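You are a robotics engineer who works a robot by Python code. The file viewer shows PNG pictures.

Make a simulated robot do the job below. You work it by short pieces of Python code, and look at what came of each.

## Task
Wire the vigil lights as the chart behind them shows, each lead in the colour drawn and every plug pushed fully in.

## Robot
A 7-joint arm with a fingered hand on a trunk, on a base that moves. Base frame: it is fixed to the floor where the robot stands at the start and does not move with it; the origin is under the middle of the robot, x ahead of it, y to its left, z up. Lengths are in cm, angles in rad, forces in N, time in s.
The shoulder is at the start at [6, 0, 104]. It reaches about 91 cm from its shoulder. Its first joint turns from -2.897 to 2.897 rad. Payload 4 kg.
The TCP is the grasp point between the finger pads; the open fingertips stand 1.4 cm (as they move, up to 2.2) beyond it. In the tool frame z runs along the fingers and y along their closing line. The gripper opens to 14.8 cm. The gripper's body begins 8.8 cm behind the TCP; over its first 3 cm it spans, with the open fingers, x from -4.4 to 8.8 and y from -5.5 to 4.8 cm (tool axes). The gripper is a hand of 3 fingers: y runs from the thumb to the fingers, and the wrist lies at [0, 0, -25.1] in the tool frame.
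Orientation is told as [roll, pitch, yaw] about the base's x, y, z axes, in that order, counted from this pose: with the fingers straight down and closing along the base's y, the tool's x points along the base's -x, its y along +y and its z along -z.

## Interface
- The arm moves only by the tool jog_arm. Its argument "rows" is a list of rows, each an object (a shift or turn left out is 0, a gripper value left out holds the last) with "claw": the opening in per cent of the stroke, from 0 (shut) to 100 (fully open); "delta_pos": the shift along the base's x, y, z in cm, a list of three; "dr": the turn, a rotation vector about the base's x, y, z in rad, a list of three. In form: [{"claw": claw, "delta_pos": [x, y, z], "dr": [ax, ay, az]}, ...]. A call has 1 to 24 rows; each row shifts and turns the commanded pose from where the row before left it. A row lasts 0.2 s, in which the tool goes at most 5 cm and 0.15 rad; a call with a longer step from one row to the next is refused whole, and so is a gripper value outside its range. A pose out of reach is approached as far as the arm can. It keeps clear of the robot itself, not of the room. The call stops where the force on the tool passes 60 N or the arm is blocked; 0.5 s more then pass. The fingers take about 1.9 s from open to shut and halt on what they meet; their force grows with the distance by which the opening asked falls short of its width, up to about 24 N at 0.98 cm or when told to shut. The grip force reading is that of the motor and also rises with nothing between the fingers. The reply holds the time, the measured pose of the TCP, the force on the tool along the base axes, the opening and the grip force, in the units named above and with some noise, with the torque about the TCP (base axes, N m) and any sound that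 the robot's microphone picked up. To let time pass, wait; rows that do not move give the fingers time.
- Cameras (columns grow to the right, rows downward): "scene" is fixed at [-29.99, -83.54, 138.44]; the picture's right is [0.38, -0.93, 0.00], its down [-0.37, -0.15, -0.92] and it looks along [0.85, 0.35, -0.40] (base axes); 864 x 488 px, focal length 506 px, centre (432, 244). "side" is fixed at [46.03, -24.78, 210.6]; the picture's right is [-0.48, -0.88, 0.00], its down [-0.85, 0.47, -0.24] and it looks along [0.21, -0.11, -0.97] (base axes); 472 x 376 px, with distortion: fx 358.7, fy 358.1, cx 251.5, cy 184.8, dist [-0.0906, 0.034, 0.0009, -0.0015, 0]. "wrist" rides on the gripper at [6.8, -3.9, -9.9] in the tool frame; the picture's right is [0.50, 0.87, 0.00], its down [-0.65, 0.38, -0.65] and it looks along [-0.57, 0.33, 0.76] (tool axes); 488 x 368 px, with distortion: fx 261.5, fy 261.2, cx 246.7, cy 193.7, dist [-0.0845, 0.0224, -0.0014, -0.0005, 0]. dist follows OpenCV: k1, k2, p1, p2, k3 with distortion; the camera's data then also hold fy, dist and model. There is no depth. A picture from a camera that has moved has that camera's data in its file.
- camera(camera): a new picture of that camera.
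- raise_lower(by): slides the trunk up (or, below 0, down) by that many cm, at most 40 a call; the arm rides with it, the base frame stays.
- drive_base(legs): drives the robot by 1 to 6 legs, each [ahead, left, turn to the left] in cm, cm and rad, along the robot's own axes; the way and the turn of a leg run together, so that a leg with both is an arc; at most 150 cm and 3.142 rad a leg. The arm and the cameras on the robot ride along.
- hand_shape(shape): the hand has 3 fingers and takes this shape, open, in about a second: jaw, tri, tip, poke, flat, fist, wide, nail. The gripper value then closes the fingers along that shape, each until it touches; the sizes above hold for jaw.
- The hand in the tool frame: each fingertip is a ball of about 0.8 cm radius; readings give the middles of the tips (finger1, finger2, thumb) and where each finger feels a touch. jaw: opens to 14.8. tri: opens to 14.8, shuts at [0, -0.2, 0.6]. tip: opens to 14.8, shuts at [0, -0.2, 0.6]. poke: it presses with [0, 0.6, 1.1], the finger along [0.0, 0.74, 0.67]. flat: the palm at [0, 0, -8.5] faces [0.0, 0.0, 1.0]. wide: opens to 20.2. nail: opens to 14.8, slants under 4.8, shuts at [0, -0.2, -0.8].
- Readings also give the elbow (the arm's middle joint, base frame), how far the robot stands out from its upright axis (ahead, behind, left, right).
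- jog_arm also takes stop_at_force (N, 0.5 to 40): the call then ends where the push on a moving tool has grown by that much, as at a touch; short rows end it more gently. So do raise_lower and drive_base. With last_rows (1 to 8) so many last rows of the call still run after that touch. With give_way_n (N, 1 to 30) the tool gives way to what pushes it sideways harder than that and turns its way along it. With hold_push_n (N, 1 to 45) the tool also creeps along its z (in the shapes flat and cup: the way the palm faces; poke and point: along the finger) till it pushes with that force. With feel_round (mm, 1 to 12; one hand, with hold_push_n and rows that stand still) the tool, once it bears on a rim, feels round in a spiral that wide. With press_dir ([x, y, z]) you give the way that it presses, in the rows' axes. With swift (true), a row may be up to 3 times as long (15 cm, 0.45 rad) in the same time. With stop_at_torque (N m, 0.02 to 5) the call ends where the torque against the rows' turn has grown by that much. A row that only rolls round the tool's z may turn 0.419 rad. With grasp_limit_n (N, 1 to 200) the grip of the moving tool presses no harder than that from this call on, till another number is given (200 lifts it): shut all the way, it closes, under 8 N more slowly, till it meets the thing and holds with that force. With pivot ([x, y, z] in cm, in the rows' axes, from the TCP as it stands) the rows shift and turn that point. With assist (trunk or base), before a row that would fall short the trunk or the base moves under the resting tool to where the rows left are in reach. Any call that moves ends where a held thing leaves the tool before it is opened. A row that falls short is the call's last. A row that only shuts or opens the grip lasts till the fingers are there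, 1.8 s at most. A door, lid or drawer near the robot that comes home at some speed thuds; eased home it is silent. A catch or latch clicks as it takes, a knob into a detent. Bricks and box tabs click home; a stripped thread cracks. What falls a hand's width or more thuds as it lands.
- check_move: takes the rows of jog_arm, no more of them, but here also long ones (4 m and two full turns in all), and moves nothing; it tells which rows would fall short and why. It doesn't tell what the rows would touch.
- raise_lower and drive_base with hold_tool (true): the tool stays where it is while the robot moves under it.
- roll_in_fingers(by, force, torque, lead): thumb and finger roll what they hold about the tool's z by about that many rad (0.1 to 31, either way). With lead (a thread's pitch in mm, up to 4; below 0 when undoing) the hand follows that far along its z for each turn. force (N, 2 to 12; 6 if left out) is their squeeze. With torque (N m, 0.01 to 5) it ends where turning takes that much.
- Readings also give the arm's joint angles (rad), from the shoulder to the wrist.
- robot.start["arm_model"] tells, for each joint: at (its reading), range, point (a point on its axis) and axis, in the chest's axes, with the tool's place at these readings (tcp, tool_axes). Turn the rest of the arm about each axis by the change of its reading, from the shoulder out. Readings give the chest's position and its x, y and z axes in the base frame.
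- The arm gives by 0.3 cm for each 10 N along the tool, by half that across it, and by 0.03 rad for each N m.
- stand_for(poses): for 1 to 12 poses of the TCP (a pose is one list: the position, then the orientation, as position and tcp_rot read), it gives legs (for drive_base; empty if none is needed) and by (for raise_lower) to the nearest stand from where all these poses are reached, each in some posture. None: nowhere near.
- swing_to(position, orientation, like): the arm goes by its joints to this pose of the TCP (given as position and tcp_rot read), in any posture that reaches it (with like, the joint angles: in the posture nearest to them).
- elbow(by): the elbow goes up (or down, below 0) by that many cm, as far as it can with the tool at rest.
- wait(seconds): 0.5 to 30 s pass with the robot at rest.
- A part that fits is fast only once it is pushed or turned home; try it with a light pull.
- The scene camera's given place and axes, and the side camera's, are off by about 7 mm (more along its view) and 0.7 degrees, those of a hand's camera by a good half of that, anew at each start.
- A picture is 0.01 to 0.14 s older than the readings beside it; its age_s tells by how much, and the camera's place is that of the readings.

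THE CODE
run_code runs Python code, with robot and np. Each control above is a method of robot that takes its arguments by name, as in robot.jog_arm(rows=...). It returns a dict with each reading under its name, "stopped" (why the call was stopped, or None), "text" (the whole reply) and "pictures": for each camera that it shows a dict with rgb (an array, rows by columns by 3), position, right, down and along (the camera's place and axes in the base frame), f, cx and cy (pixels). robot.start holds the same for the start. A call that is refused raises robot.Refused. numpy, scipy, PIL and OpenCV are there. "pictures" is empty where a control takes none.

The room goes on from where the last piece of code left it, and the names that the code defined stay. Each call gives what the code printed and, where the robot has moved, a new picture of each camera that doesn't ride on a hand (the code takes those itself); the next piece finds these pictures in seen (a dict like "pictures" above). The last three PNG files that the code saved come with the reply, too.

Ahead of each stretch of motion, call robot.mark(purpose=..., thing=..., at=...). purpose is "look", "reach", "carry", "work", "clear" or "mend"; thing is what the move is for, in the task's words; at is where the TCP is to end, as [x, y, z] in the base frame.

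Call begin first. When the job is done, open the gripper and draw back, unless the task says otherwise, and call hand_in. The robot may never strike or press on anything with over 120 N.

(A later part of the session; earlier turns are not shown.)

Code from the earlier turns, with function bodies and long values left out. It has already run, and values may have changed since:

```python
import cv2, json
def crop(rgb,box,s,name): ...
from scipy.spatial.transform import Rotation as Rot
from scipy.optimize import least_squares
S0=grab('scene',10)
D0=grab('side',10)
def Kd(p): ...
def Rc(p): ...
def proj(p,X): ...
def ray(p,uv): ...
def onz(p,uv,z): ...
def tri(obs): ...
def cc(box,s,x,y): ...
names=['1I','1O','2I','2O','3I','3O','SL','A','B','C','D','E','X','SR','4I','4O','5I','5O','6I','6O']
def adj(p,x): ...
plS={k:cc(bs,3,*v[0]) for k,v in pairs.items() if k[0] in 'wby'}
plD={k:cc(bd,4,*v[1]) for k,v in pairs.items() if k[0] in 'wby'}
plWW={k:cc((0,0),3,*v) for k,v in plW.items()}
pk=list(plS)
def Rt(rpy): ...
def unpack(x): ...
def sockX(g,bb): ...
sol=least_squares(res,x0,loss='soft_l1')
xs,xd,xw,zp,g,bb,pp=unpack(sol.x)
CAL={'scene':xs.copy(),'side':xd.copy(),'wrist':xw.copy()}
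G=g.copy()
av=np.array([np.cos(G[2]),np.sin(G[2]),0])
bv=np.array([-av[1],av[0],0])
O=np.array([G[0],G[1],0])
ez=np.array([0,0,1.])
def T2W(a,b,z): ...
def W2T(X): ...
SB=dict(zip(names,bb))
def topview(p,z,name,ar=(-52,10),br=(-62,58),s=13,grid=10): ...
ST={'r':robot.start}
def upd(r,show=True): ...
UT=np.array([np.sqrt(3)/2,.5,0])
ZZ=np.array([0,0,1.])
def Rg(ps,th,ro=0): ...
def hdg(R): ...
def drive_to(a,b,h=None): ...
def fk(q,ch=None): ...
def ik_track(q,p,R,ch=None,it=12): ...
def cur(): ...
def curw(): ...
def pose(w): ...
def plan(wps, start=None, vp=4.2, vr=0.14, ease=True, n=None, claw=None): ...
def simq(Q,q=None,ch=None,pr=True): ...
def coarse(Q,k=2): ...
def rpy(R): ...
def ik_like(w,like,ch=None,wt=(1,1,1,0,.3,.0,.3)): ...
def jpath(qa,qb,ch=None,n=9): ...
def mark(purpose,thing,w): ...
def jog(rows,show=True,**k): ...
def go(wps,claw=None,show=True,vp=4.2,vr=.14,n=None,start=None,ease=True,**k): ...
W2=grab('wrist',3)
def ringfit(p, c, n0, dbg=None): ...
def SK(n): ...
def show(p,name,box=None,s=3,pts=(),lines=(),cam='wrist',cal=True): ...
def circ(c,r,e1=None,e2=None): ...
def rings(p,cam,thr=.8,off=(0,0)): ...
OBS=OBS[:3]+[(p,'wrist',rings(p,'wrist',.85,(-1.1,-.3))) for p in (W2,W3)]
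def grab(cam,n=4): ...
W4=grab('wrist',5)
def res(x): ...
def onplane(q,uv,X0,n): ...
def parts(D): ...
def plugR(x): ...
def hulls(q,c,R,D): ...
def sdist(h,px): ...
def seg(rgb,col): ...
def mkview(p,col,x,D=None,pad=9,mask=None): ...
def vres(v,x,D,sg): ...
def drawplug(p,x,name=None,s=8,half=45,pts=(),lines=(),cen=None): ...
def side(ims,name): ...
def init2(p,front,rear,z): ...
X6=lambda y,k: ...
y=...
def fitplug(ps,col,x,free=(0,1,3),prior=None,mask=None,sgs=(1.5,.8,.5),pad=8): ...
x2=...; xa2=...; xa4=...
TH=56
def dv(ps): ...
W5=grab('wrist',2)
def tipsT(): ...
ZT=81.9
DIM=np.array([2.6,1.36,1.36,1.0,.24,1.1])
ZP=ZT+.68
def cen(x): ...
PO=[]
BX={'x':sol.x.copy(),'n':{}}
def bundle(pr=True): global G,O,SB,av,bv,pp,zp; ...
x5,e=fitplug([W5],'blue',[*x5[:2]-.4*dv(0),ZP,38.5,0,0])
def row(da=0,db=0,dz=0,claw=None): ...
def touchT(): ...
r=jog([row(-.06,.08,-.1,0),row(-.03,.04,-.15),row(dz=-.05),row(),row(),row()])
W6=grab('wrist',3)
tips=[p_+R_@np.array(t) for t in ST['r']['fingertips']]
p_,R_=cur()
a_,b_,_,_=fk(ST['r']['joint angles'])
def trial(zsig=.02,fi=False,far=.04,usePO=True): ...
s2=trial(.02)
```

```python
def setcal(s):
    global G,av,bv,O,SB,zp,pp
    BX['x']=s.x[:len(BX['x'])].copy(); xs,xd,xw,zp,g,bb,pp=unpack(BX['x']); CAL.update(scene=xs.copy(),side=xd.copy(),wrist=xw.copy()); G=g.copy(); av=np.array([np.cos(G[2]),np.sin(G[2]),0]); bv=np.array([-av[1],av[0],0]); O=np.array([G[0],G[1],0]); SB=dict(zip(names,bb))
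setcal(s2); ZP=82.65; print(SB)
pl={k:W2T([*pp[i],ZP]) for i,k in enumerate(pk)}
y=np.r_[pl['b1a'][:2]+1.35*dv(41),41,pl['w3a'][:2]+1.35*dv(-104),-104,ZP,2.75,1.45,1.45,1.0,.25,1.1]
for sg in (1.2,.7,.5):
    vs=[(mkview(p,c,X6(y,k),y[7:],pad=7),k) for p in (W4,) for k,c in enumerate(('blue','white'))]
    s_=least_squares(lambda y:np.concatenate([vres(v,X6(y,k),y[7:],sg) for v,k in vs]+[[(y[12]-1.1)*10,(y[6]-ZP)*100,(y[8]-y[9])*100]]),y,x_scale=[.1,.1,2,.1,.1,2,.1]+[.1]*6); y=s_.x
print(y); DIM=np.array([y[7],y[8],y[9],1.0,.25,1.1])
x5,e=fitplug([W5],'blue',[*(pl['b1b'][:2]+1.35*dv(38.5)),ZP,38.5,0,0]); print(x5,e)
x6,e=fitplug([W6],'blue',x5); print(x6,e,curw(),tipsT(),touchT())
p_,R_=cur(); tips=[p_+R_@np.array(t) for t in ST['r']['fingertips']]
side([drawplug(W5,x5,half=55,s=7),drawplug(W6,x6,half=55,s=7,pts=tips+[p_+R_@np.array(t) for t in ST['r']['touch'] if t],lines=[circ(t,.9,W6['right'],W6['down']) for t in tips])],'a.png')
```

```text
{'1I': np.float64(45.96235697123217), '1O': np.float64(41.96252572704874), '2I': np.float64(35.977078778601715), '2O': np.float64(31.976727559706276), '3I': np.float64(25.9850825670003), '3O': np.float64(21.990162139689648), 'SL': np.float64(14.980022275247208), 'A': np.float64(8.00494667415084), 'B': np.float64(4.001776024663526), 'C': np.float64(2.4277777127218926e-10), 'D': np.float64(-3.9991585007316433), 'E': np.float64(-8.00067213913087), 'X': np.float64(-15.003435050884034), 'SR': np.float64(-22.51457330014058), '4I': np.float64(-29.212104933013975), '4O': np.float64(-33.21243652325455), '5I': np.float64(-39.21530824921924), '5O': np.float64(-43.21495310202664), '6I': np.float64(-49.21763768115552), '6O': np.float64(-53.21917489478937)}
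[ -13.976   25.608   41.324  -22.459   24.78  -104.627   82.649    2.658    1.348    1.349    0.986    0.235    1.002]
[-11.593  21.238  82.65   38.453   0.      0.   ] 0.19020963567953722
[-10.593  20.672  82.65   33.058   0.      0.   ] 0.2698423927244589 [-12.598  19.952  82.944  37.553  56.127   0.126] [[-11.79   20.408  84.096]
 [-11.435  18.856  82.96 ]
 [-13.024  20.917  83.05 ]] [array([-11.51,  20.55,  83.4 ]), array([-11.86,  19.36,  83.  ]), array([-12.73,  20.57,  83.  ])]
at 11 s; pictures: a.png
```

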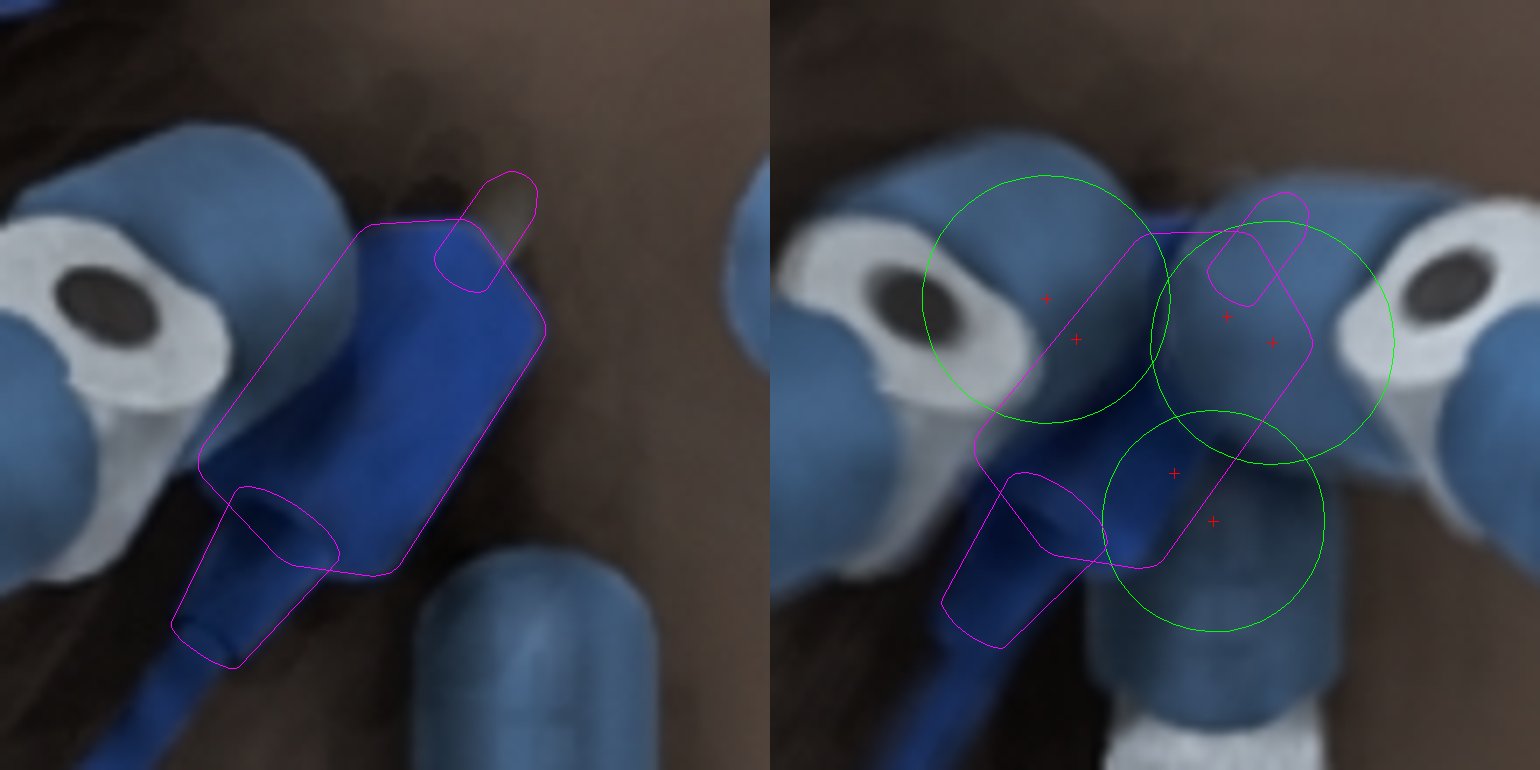

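```python
PIN=-0.68*UT+0.6*ZZ; print(curw())
gp=x5[:2]-2.05*dv(38.4)
mark('mend','blue lead',(*gp,82.9,38.4,TH))
w=curw(); dl=gp-w[:2]; print(dl)
r=jog([row(0,0,.15,21),row(0,0,.15),row(),row(dl[0]/2,dl[1]/2,0),row(dl[0]/2,dl[1]/2,0)]); print(r['fingertips'],tipsT(),touchT())
W7=grab('wrist',2)
def seg(rgb,col):
    f=cv2.GaussianBlur(rgb.astype('f4'),(0,0),.5); r,g_,b=f[...,0],f[...,1],f[...,2]; cl=lambda v:np.clip(v,0,1); lum=f.mean(2)
    grey=cl((b/(r+1)-.80)/.14)*cl((lum-35)/25)*cl((40-(b-r))/15)
    fing=((b-r)>10)&(b>1.22*r)&(g_>.62*b)&(g_>r*1.12)
    body={'white':cl((lum-60)/55)*cl((b/(r+1)-.78)/.12)*cl((40-(b-r))/15),'blue':cl(((b-r)/(b+r+15)-.05)/.3)*(~fing),'yellow':cl(((np.minimum(r,g_*1.15)-b)/(b+r+15)-.18)/.25)}[col]
    return body,np.maximum(grey,body),cv2.dilate(fing.astype('u1'),np.ones((3,3)))>0
DIM=np.array([2.7,1.4,1.4,1.0,.25,1.05])
x7,e=fitplug([W7],'blue',x5); print(x7,e); x5b,e=fitplug([W5],'blue',x5); print(x5b,e)
drawplug(W7,x7,'a.png',half=55)
```

```text
[-12.304  19.988  83.001  37.553  56.127   0.126]
[-0.896 -0.024]
t 12.1 stop None | pinch [-13.18  19.95  83.19] psi 37.5 th 56.4 roll 0.3 | F(abz) [0.5 0.2 2.9] w 2.95 gf 0.1 q [ 1.01  1.06  0.73  1.6   0.8   0.46 -1.  ]
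   touch [None, [-2.65, 1.13, 1.16], [-0.44, -2.4, 1.55]]
   joints allow a turn about the tool's z of [4.189, -3.491]
[[2.08, 1.15, 0.49], [-2.02, 1.31, 0.59], [0.05, -2.17, 0.63]] [[-11.932  20.946  85.797]
 [-12.068  18.102  82.841]
 [-14.484  21.351  82.884]] [None, array([-11.88,  18.05,  81.99]), array([-14.09,  21.6 ,  81.92])]
[-11.072  20.752  82.65   38.017   0.      0.   ] 0.1164155316979345
[-11.626  21.149  82.65   36.881   0.      0.   ] 0.09439853425294567
at 12 s; pictures: scene, side, a.png
```

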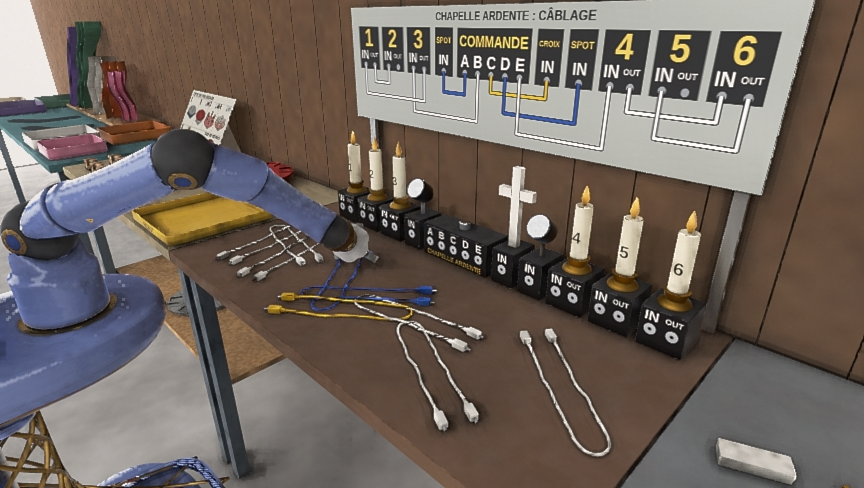

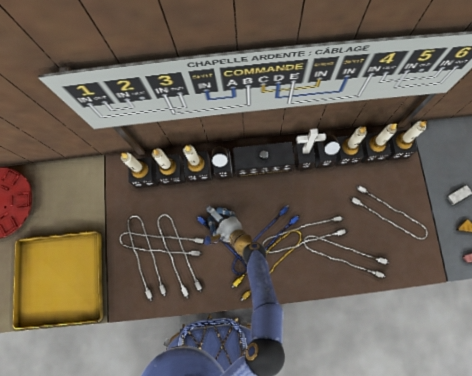

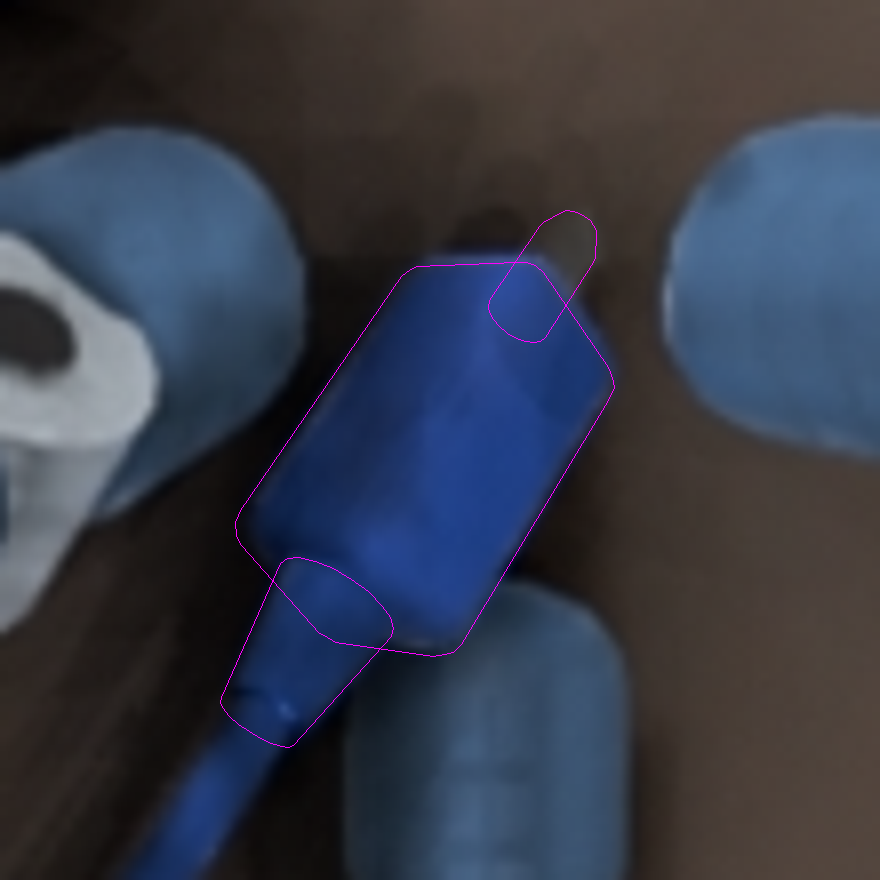

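```python
gp=x7[:2]-2.05*dv(38); w=curw(); dl=gp-w[:2]
r=jog([row(dl[0]*.9,dl[1]*.9,.02),row(dl[0]*.1,dl[1]*.1,-.08,0),row(dz=-.15),row(dz=-.08),row(),row()]); print(r['fingertips'],tipsT(),touchT())
W8=grab('wrist',1)
def tdraw(p,name,box=(170,90,320,240),s=6,extra=()):
    r=p['state']; p_=np.array(r['position']); R_=Rt(r['tcp_rot']); tips=[p_+R_@np.array(t) for t in r['fingertips']]
    return show(p,name,box=box,s=s,pts=[p_+R_@np.array(t) for t in (r.get('touch') or []) if t]+list(extra))
tdraw(W8,'a.png')
```

```text
t 13.8 stop None | pinch [-12.65  19.56  82.93] psi 37.7 th 56.2 roll 0.2 | F(abz) [1.7 0.7 3.1] w 1.15 gf 23.5 q [ 1.    1.08  0.71  1.57  0.79  0.48 -0.99]
   mean force [0.31, 0.36, 2.14]
   touch [[0.22, 0.18, 1.14], [-1.03, 0.34, 0.51], [-0.31, -0.94, 0.52]]
   joints allow a turn about the tool's z of [4.189, -3.316]
[[0.51, 0.33, 0.47], [-1.34, 0.77, 0.46], [-0.05, -1.23, 0.46]] [[-12.152  19.904  84.073]
 [-11.97   18.399  82.925]
 [-13.372  20.319  83.03 ]] [array([-11.85,  20.12,  83.43]), array([-12.24,  18.86,  82.94]), array([-13.13,  20.02,  82.93])]
at 14 s; pictures: scene, side, a.png
```

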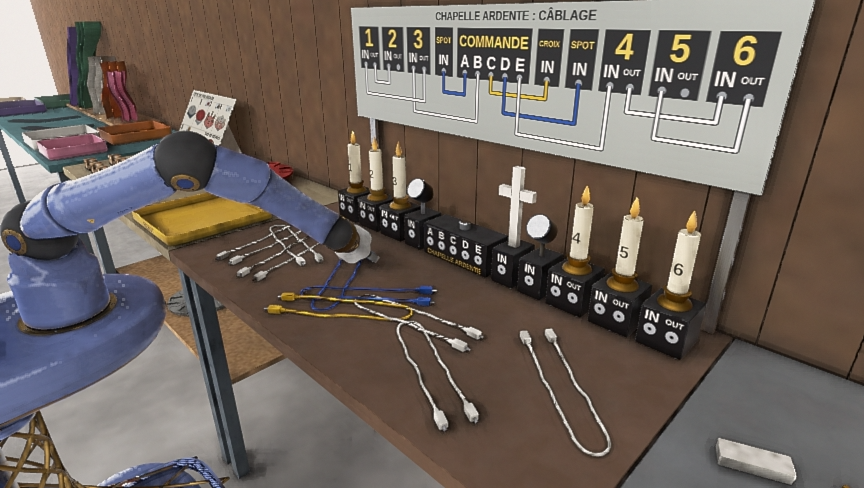

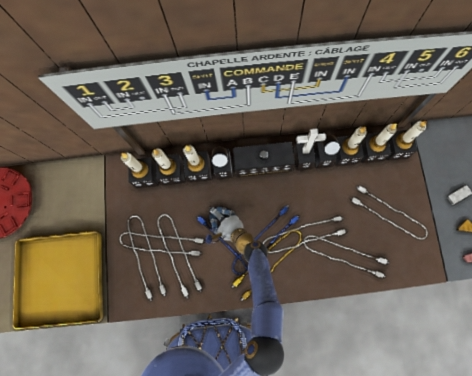

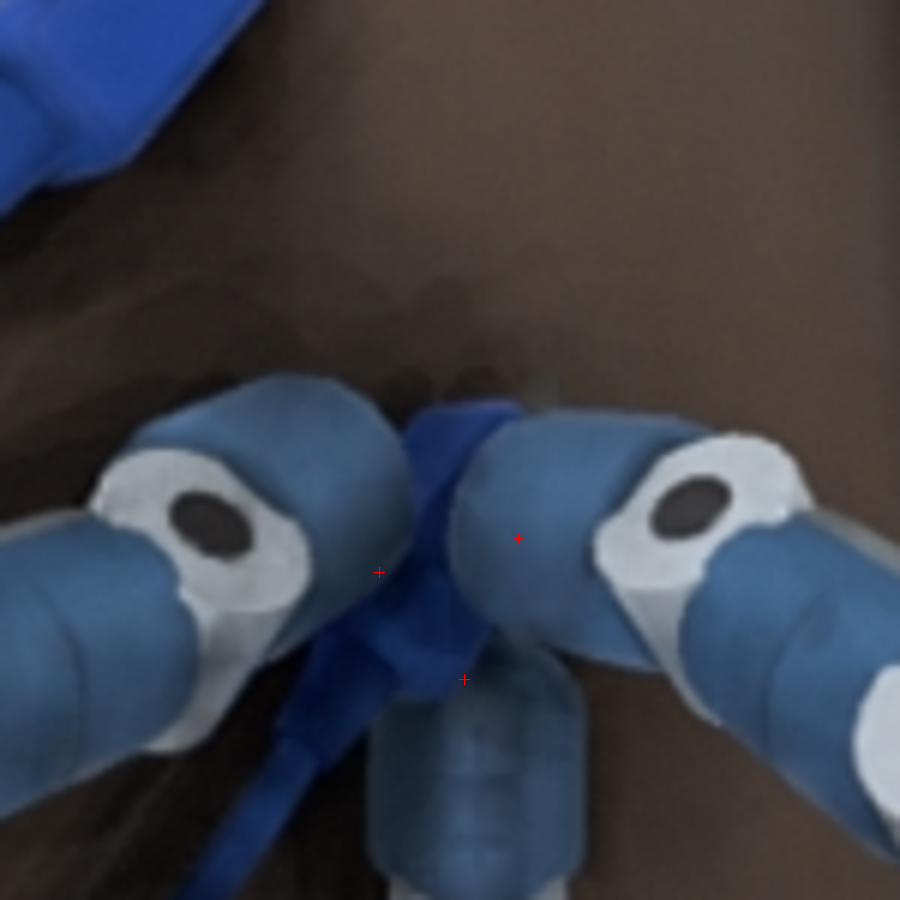

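```python
w=curw(); ST['psi']=w[3]
tgt=(-5.2,SB['A'],G[3]+.3,0,TH)
mark('carry','blue lead',tgt)
r=go([(w[0],w[1],85.2,w[3]-3,TH),(-8,11,86.6,8,TH),tgt],vp=2.6,vr=.11); print(r['fingertips'],tipsT(),touchT())
W9=grab('wrist',3); S9=grab('scene',4)
tdraw(W9,'a.png',box=(150,50,340,240),s=6,extra=[SK('A')]); show(W9,'b.png',pts=[SK(n) for n in names]); crop(S9['rgb'],(330,190,490,290),8,'c.png')
```

```text
t 14.9 stop stopped in row 4: the held thing left the tool; the commanded pose is now the measured one | pinch [-12.61  19.34  85.31] psi 32.8 th 56.0 roll -0.2 | F(abz) [-0.6 -0.1  0. ] w 0.0 gf 2.9 q [ 1.03  1.02  0.76  1.65  0.86  0.37 -0.98]
   joints allow a turn about the tool's z of [4.189, -3.665]
   stopped in row 4 the held thing left the tool; the commanded pose is now the measured one
[[0.17, 0.11, 0.41], [-0.97, 0.59, 0.7], [-0.02, -1.15, 0.71]] [[-12.32   19.521  86.148]
 [-11.933  18.594  85.371]
 [-13.022  20.249  85.318]] []
at 15 s; pictures: scene, side, a.png, b.png, c.png
```

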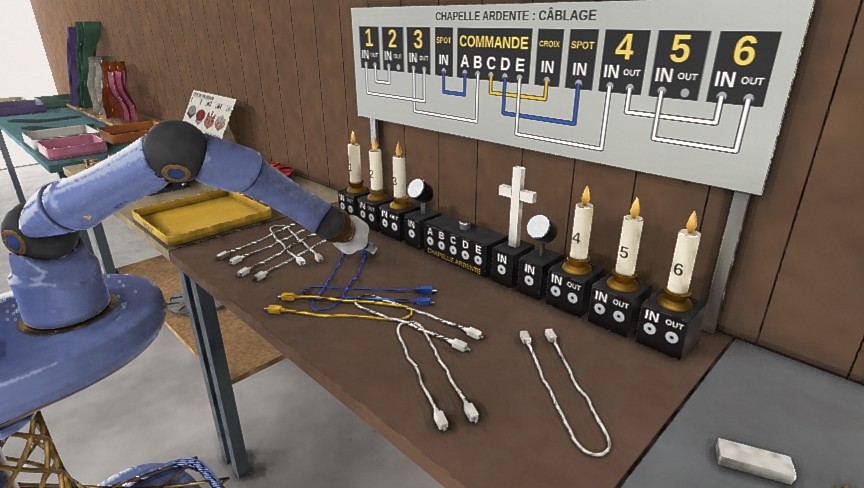

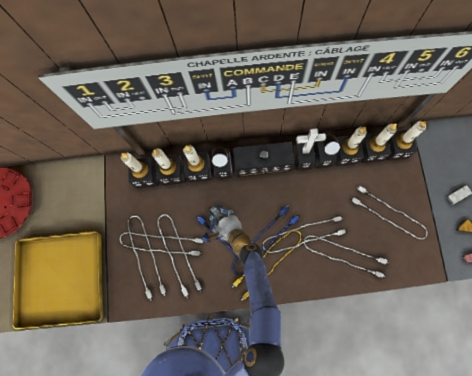

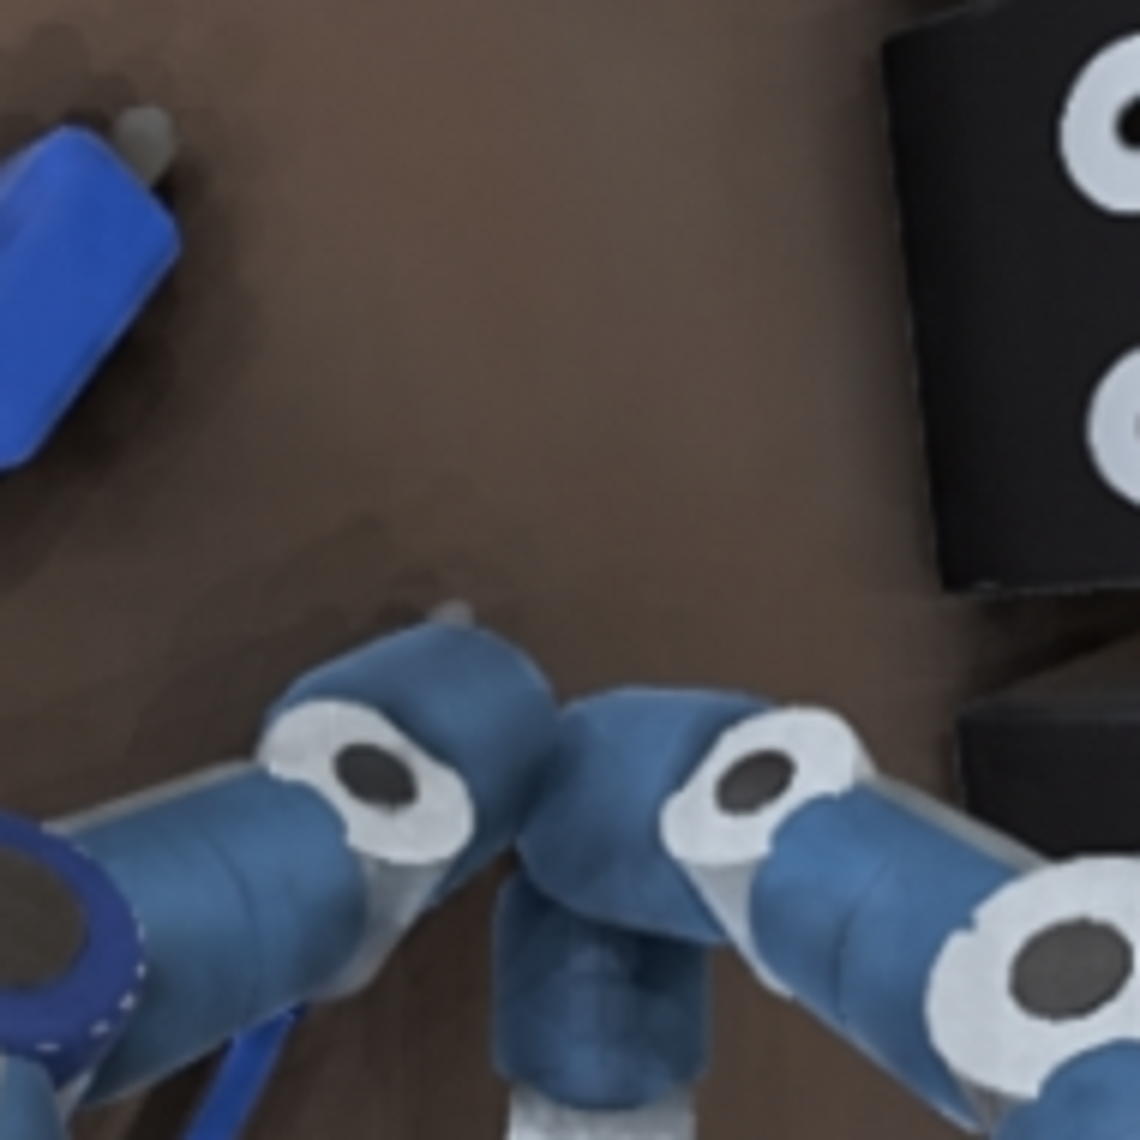

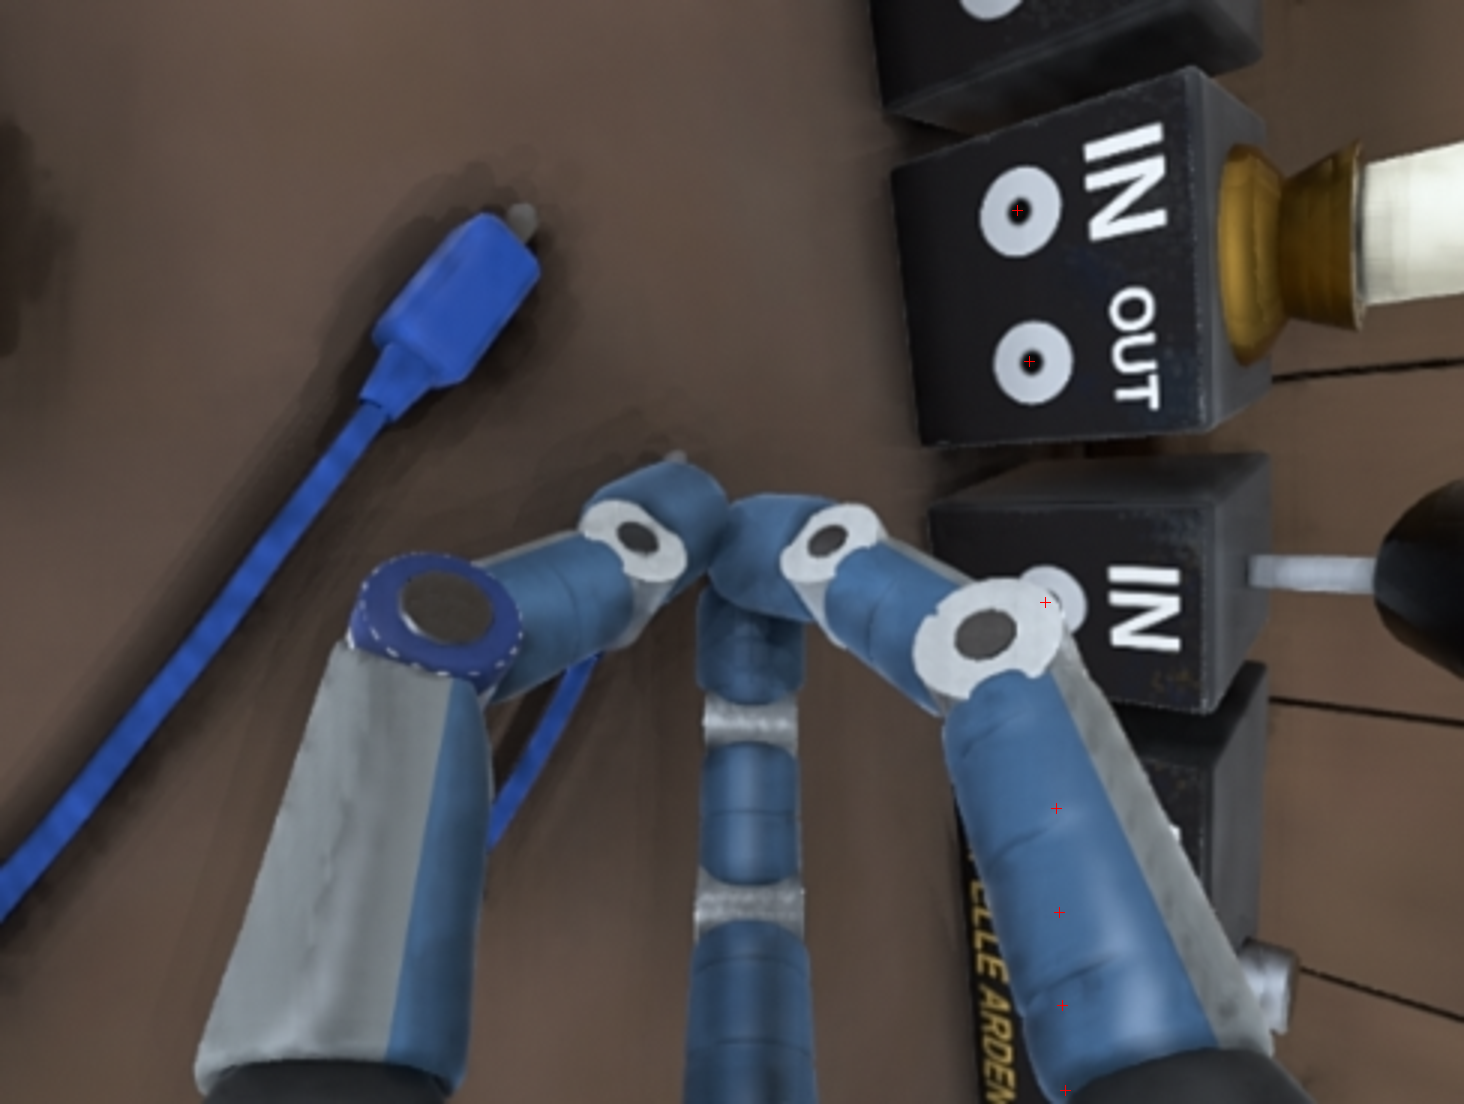

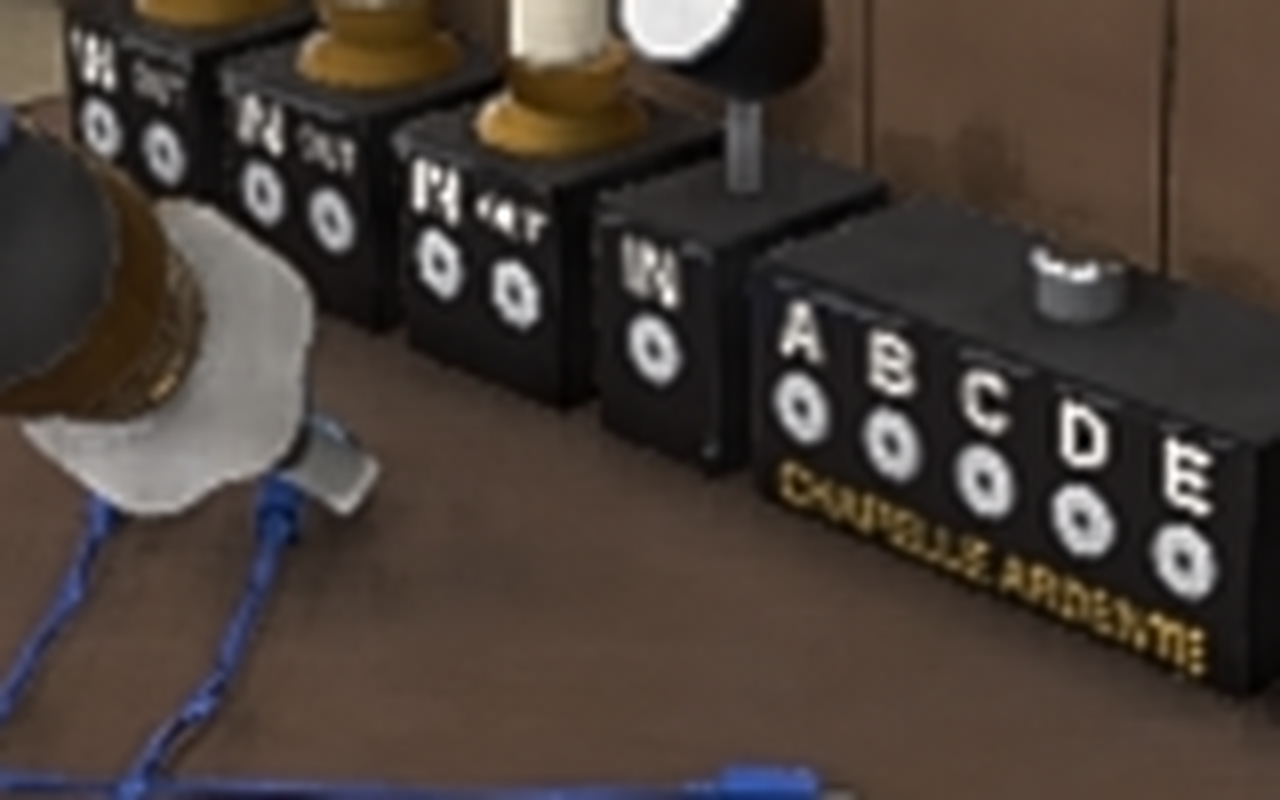

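```python
q=adj(W9,CAL['wrist']); tip=W2T(onz(q,cc((150,50),6,455,615),ZP))[0]; print(tip, W2T(onz(q,[cc((0,0),3,578,670),cc((0,0),3,495,830)],ZT+.3)))
side([topview(adj(grab('scene',4),CAL['scene']),ZP,None,ar=(-30,-5),br=(5,32),s=24)],'b.png')
f0=tip[:2]-.85*dv(38); gp=f0-2.05*dv(38); print(gp)
mark('mend','blue lead',(*gp,82.9,38,TH))
w=curw(); ST['psi']=w[3]
r=go([(*(gp-.3*dv(38)),83.9,38,TH)],claw=22,n=4); print(r['fingertips'],tipsT())
W10=grab('wrist',2); x10,e=fitplug([W10],'blue',[*f0,ZP,38,0,0]); print(x10,e); drawplug(W10,x10,'a.png',half=55)
```

```text
[-10.542  21.264  82.65 ] [[-13.722  17.575  82.2  ]
 [-16.23   15.299  82.2  ]]
[-12.827  19.478]
t 16.1 stop None | pinch [-13.    19.05  83.88] psi 37.9 th 56.0 roll -0.2 | F(abz) [ 0.9  0.9 -0.1] w 3.38 gf 0.1 q [ 1.    1.05  0.71  1.57  0.79  0.49 -0.97]
   joints allow a turn about the tool's z of [4.189, -3.316]
[[2.1, 1.19, 0.54], [-2.08, 1.16, 0.63], [0.06, -2.35, 0.61]] [[-11.696  20.101  86.48 ]
 [-11.965  17.263  83.422]
 [-14.46   20.529  83.501]]
[-11.283  20.664  82.65   45.548   0.      0.   ] 0.09573227343613898
at 16 s; pictures: scene, side, b.png, a.png
```

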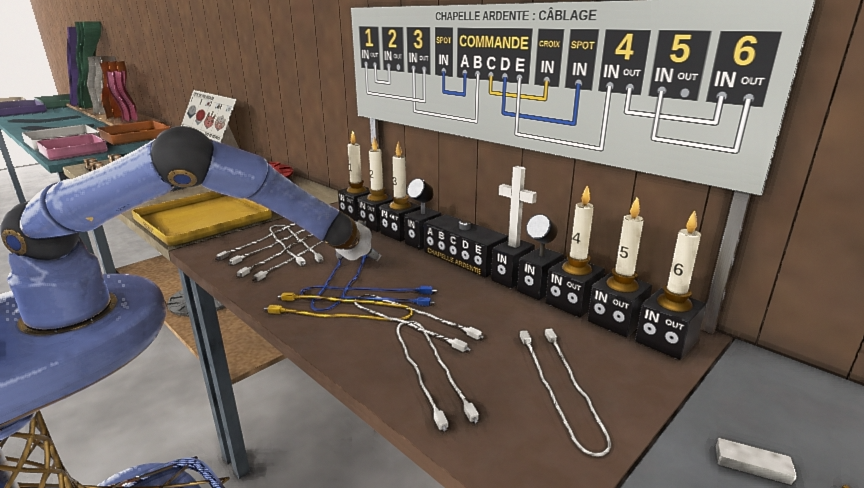

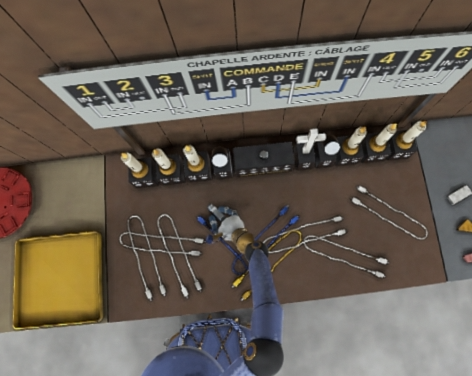

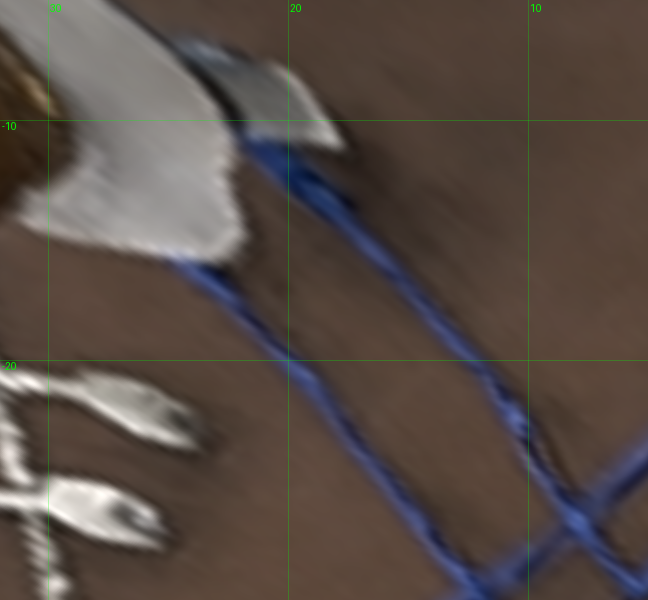

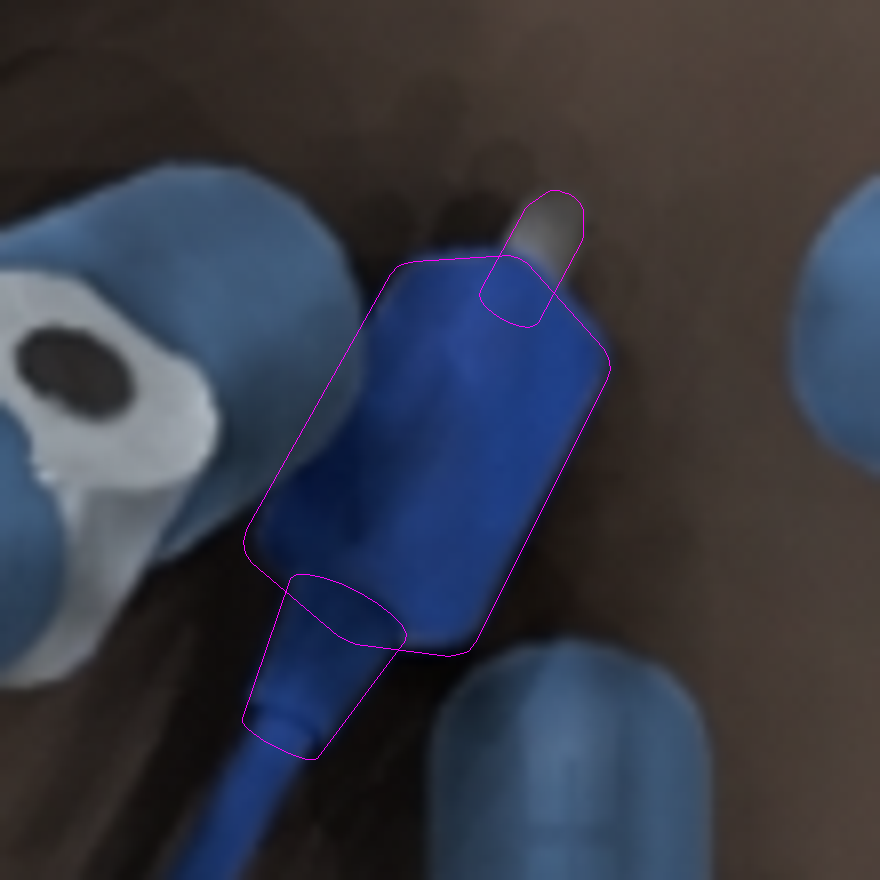

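```python
gp=x10[:2]-2.0*dv(x10[3])
rows,Q=plan([(*gp,83.25,x10[3],TH)],n=2); ST['psi']=x10[3]
r=jog(rows+[row(),row(dz=-.12,claw=8),row(dz=-.15),row(dz=-.08),row(),row()]); print(r['fingertips'],tipsT(),touchT())
W11=grab('wrist',1); tdraw(W11,'a.png')
```

```text
t 18.2 stop None | pinch [-12.65  19.38  82.83] psi 45.4 th 56.3 roll 0.3 | F(abz) [ 0.7 -1.4  2.3] w 1.97 gf 19.3 q [ 0.94  1.1   0.64  1.43  0.7   0.68 -0.94]
   mean force [0.36, -0.63, 3.04]
   touch [[-0.11, 0.36, 0.79], [-0.78, 0.41, 0.33], [-0.15, -0.94, 0.35]]
   joints allow a turn about the tool's z of [4.189, -3.142]
[[0.39, 0.3, -0.11], [-0.92, 0.9, 0.27], [-0.04, -1.3, 0.33]] [[-12.559  19.375  84.196]
 [-11.829  18.45   83.285]
 [-13.598  19.998  82.984]] [array([-11.98,  19.54,  83.36]), array([-12.19,  18.78,  83.15]), array([-13.29,  19.79,  83.04])]
at 18 s; pictures: scene, side, a.png
```

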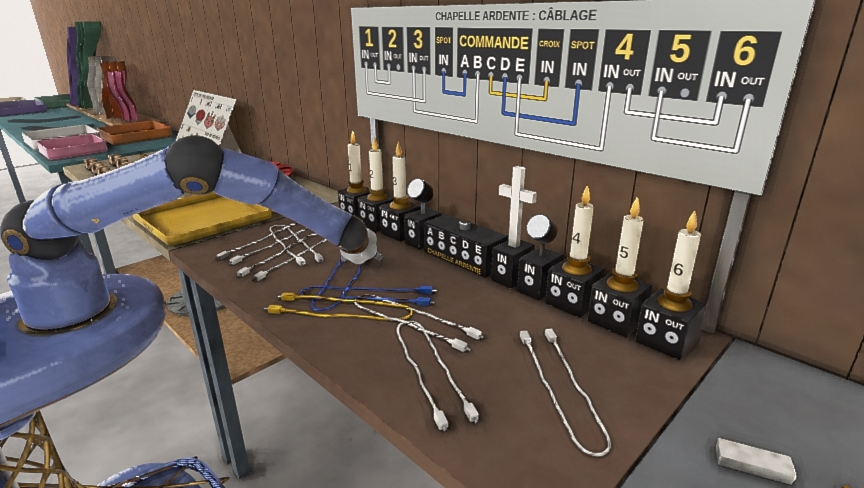

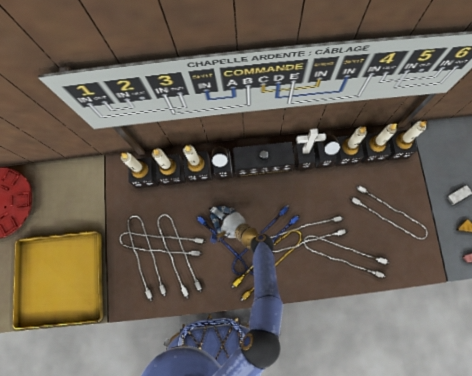

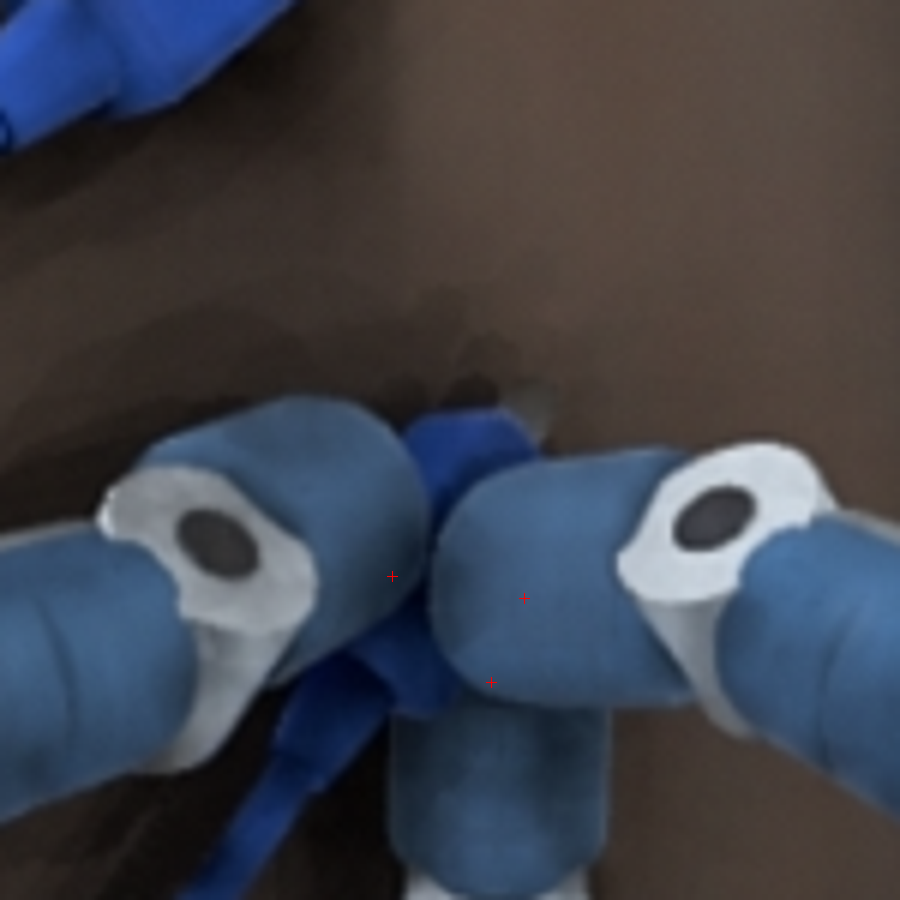

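```python
r=jog([row(),row(),row(),row(),row()],grasp_limit_n=7); print(r['fingertips'],tipsT(),touchT()); print(r['text'])
W12=grab('wrist',1); tdraw(W12,'a.png')
```

```text
t 19.4 stop None | pinch [-12.64  19.37  82.84] psi 45.5 th 56.2 roll 0.3 | F(abz) [ 1.2 -0.6  4.2] w 2.0 gf 7.0 q [ 0.94  1.1   0.64  1.43  0.69  0.68 -0.94]
   mean force [0.29, -1.37, 3.99]
   touch [None, [-0.78, 0.29, 0.4], [-0.32, -1.12, 0.54]]
   joints allow a turn about the tool's z of [4.189, -3.142]
[[0.73, 0.38, 0.18], [-1.09, 0.82, 0.39], [-0.02, -1.48, 0.38]] [[-12.313  19.737  84.323]
 [-11.804  18.423  83.072]
 [-13.701  20.099  82.907]] [None, array([-12.24,  18.86,  83.07]), array([-13.31,  19.84,  82.75])]
clock: 19.4
position: [71.6, -22.9, 83.74]
tcp_rot: [0.635, 0.807, -1.947]
contact_force: [0.9, -1.0, 4.2]
mean force: [0.29, -1.37, 3.99]
torque: [0.0, 0.0, -0.02]
width: 2.0
grasp_force: 7.0
shape: jaw
fingertips: [[0.73, 0.38, 0.18], [-1.09, 0.82, 0.39], [-0.02, -1.48, 0.38]]
touch: [-, [-0.78, 0.29, 0.4], [-0.32, -1.12, 0.54]]
joint angles: [0.935, 1.103, 0.635, 1.426, 0.693, 0.677, -0.935]
elbow: [29.61, -17.45, 116.7]
joints allow a turn about the tool's z of: [4.189, -3.142]
trunk travel left (down, up): [-47.5, 11.5]
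robot x, y, heading: [14.39, 14.93, -0.39]
stands out: [69.6, 33.2, 32.1, 33.7]
chest position: [14.39, 14.93, 104.08]
chest axes: [[0.9245, -0.3813, 0.0001], [0.3813, 0.9245, 0.0001], [-0.0001, 0.0, 1.0]]
at 19 s; pictures: scene, side, a.png
```

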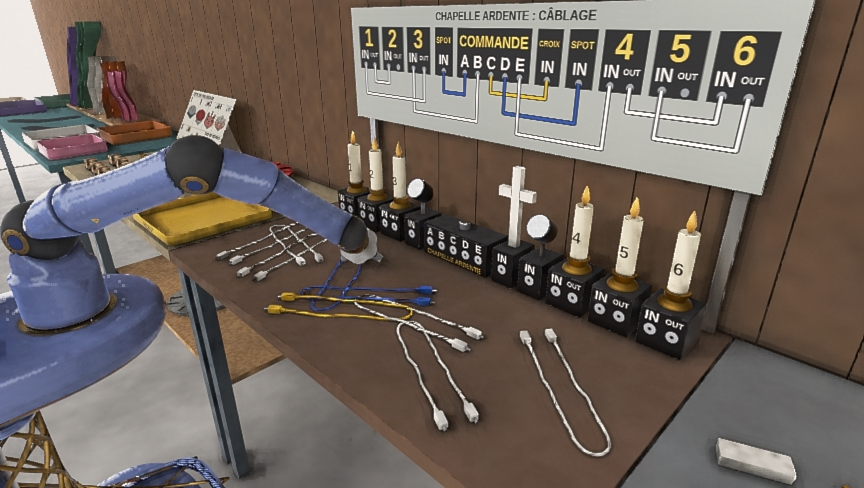

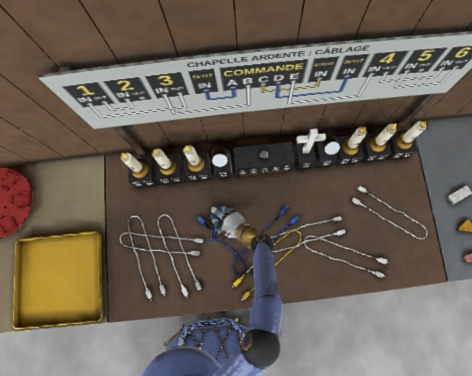

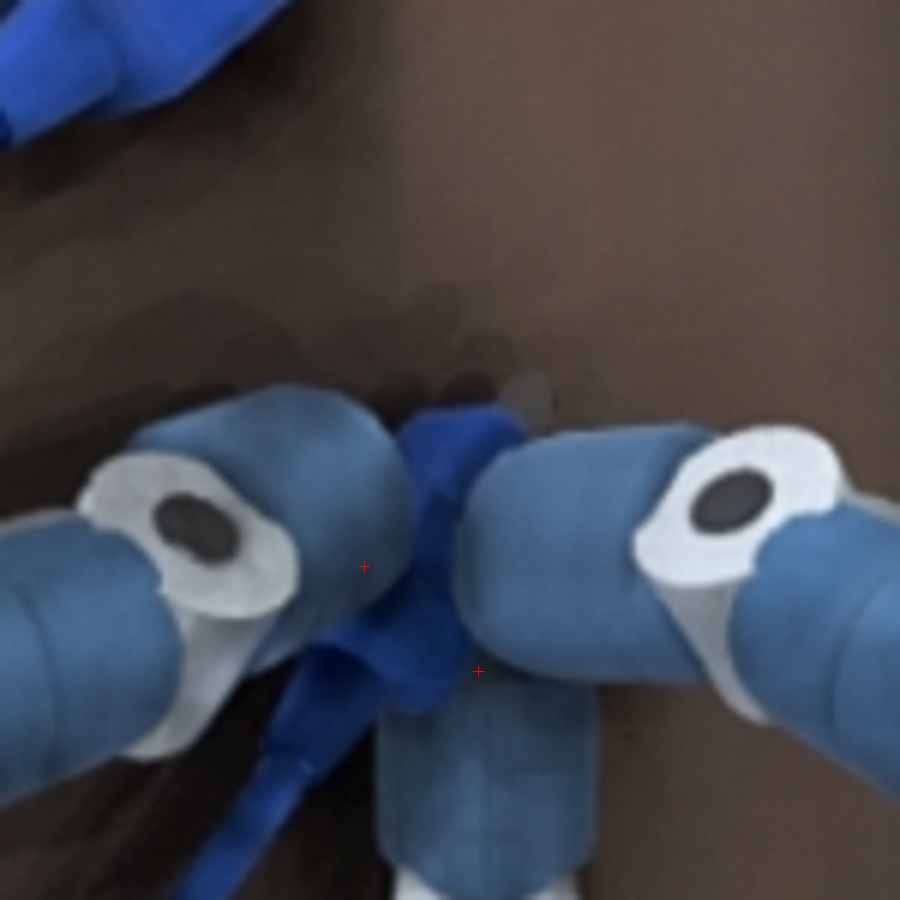

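```python
w=curw(); ST['psi']=w[3]
tgt=(-5.2,SB['A'],G[3]+.3,0,TH)
mark('carry','blue lead',tgt)
w1=w.copy(); w1[2]+=1.3
rows,Q=plan([(w[0]+.3,w[1]-.6,85.6,w[3]-5,TH),(-8,11,86.6,10,TH),tgt],start=w1,vp=2.6,vr=.11)
r=jog([row(dz=.5),row(dz=.8)]+rows); ST['psi']=0; print(r['fingertips'],tipsT(),touchT())
W13=grab('wrist',3); S9=grab('scene',4)
tdraw(W13,'a.png',box=(150,50,340,240),s=6,extra=[SK('A')]); show(W13,'b.png',pts=[SK(n) for n in names]); crop(S9['rgb'],(330,190,490,290),8,'c.png')
```

```text
t 22.1 stop None | pinch [-5.1   8.16 86.23] psi 0.3 th 56.2 roll -0.0 | F(abz) [-0.4  0.2  0.2] w 1.7 gf 3.5 q [ 1.01  1.13  0.9   1.47  1.02 -0.12 -0.88]
   touch [None, [-0.87, 0.29, 0.41], [-0.27, -1.09, 0.52]]
   joints allow a turn about the tool's z of [4.887, -6.109]
[[0.8, 0.5, 0.17], [-1.2, 0.79, 0.5], [-0.04, -1.57, 0.54]] [[-4.557  8.129 87.819]
 [-5.159  6.874 86.317]
 [-5.237  9.498 86.148]] [None, array([-5.22,  7.47, 86.4 ]), array([-5.23,  8.97, 86.19])]
at 22 s; pictures: scene, side, a.png, b.png, c.png
```

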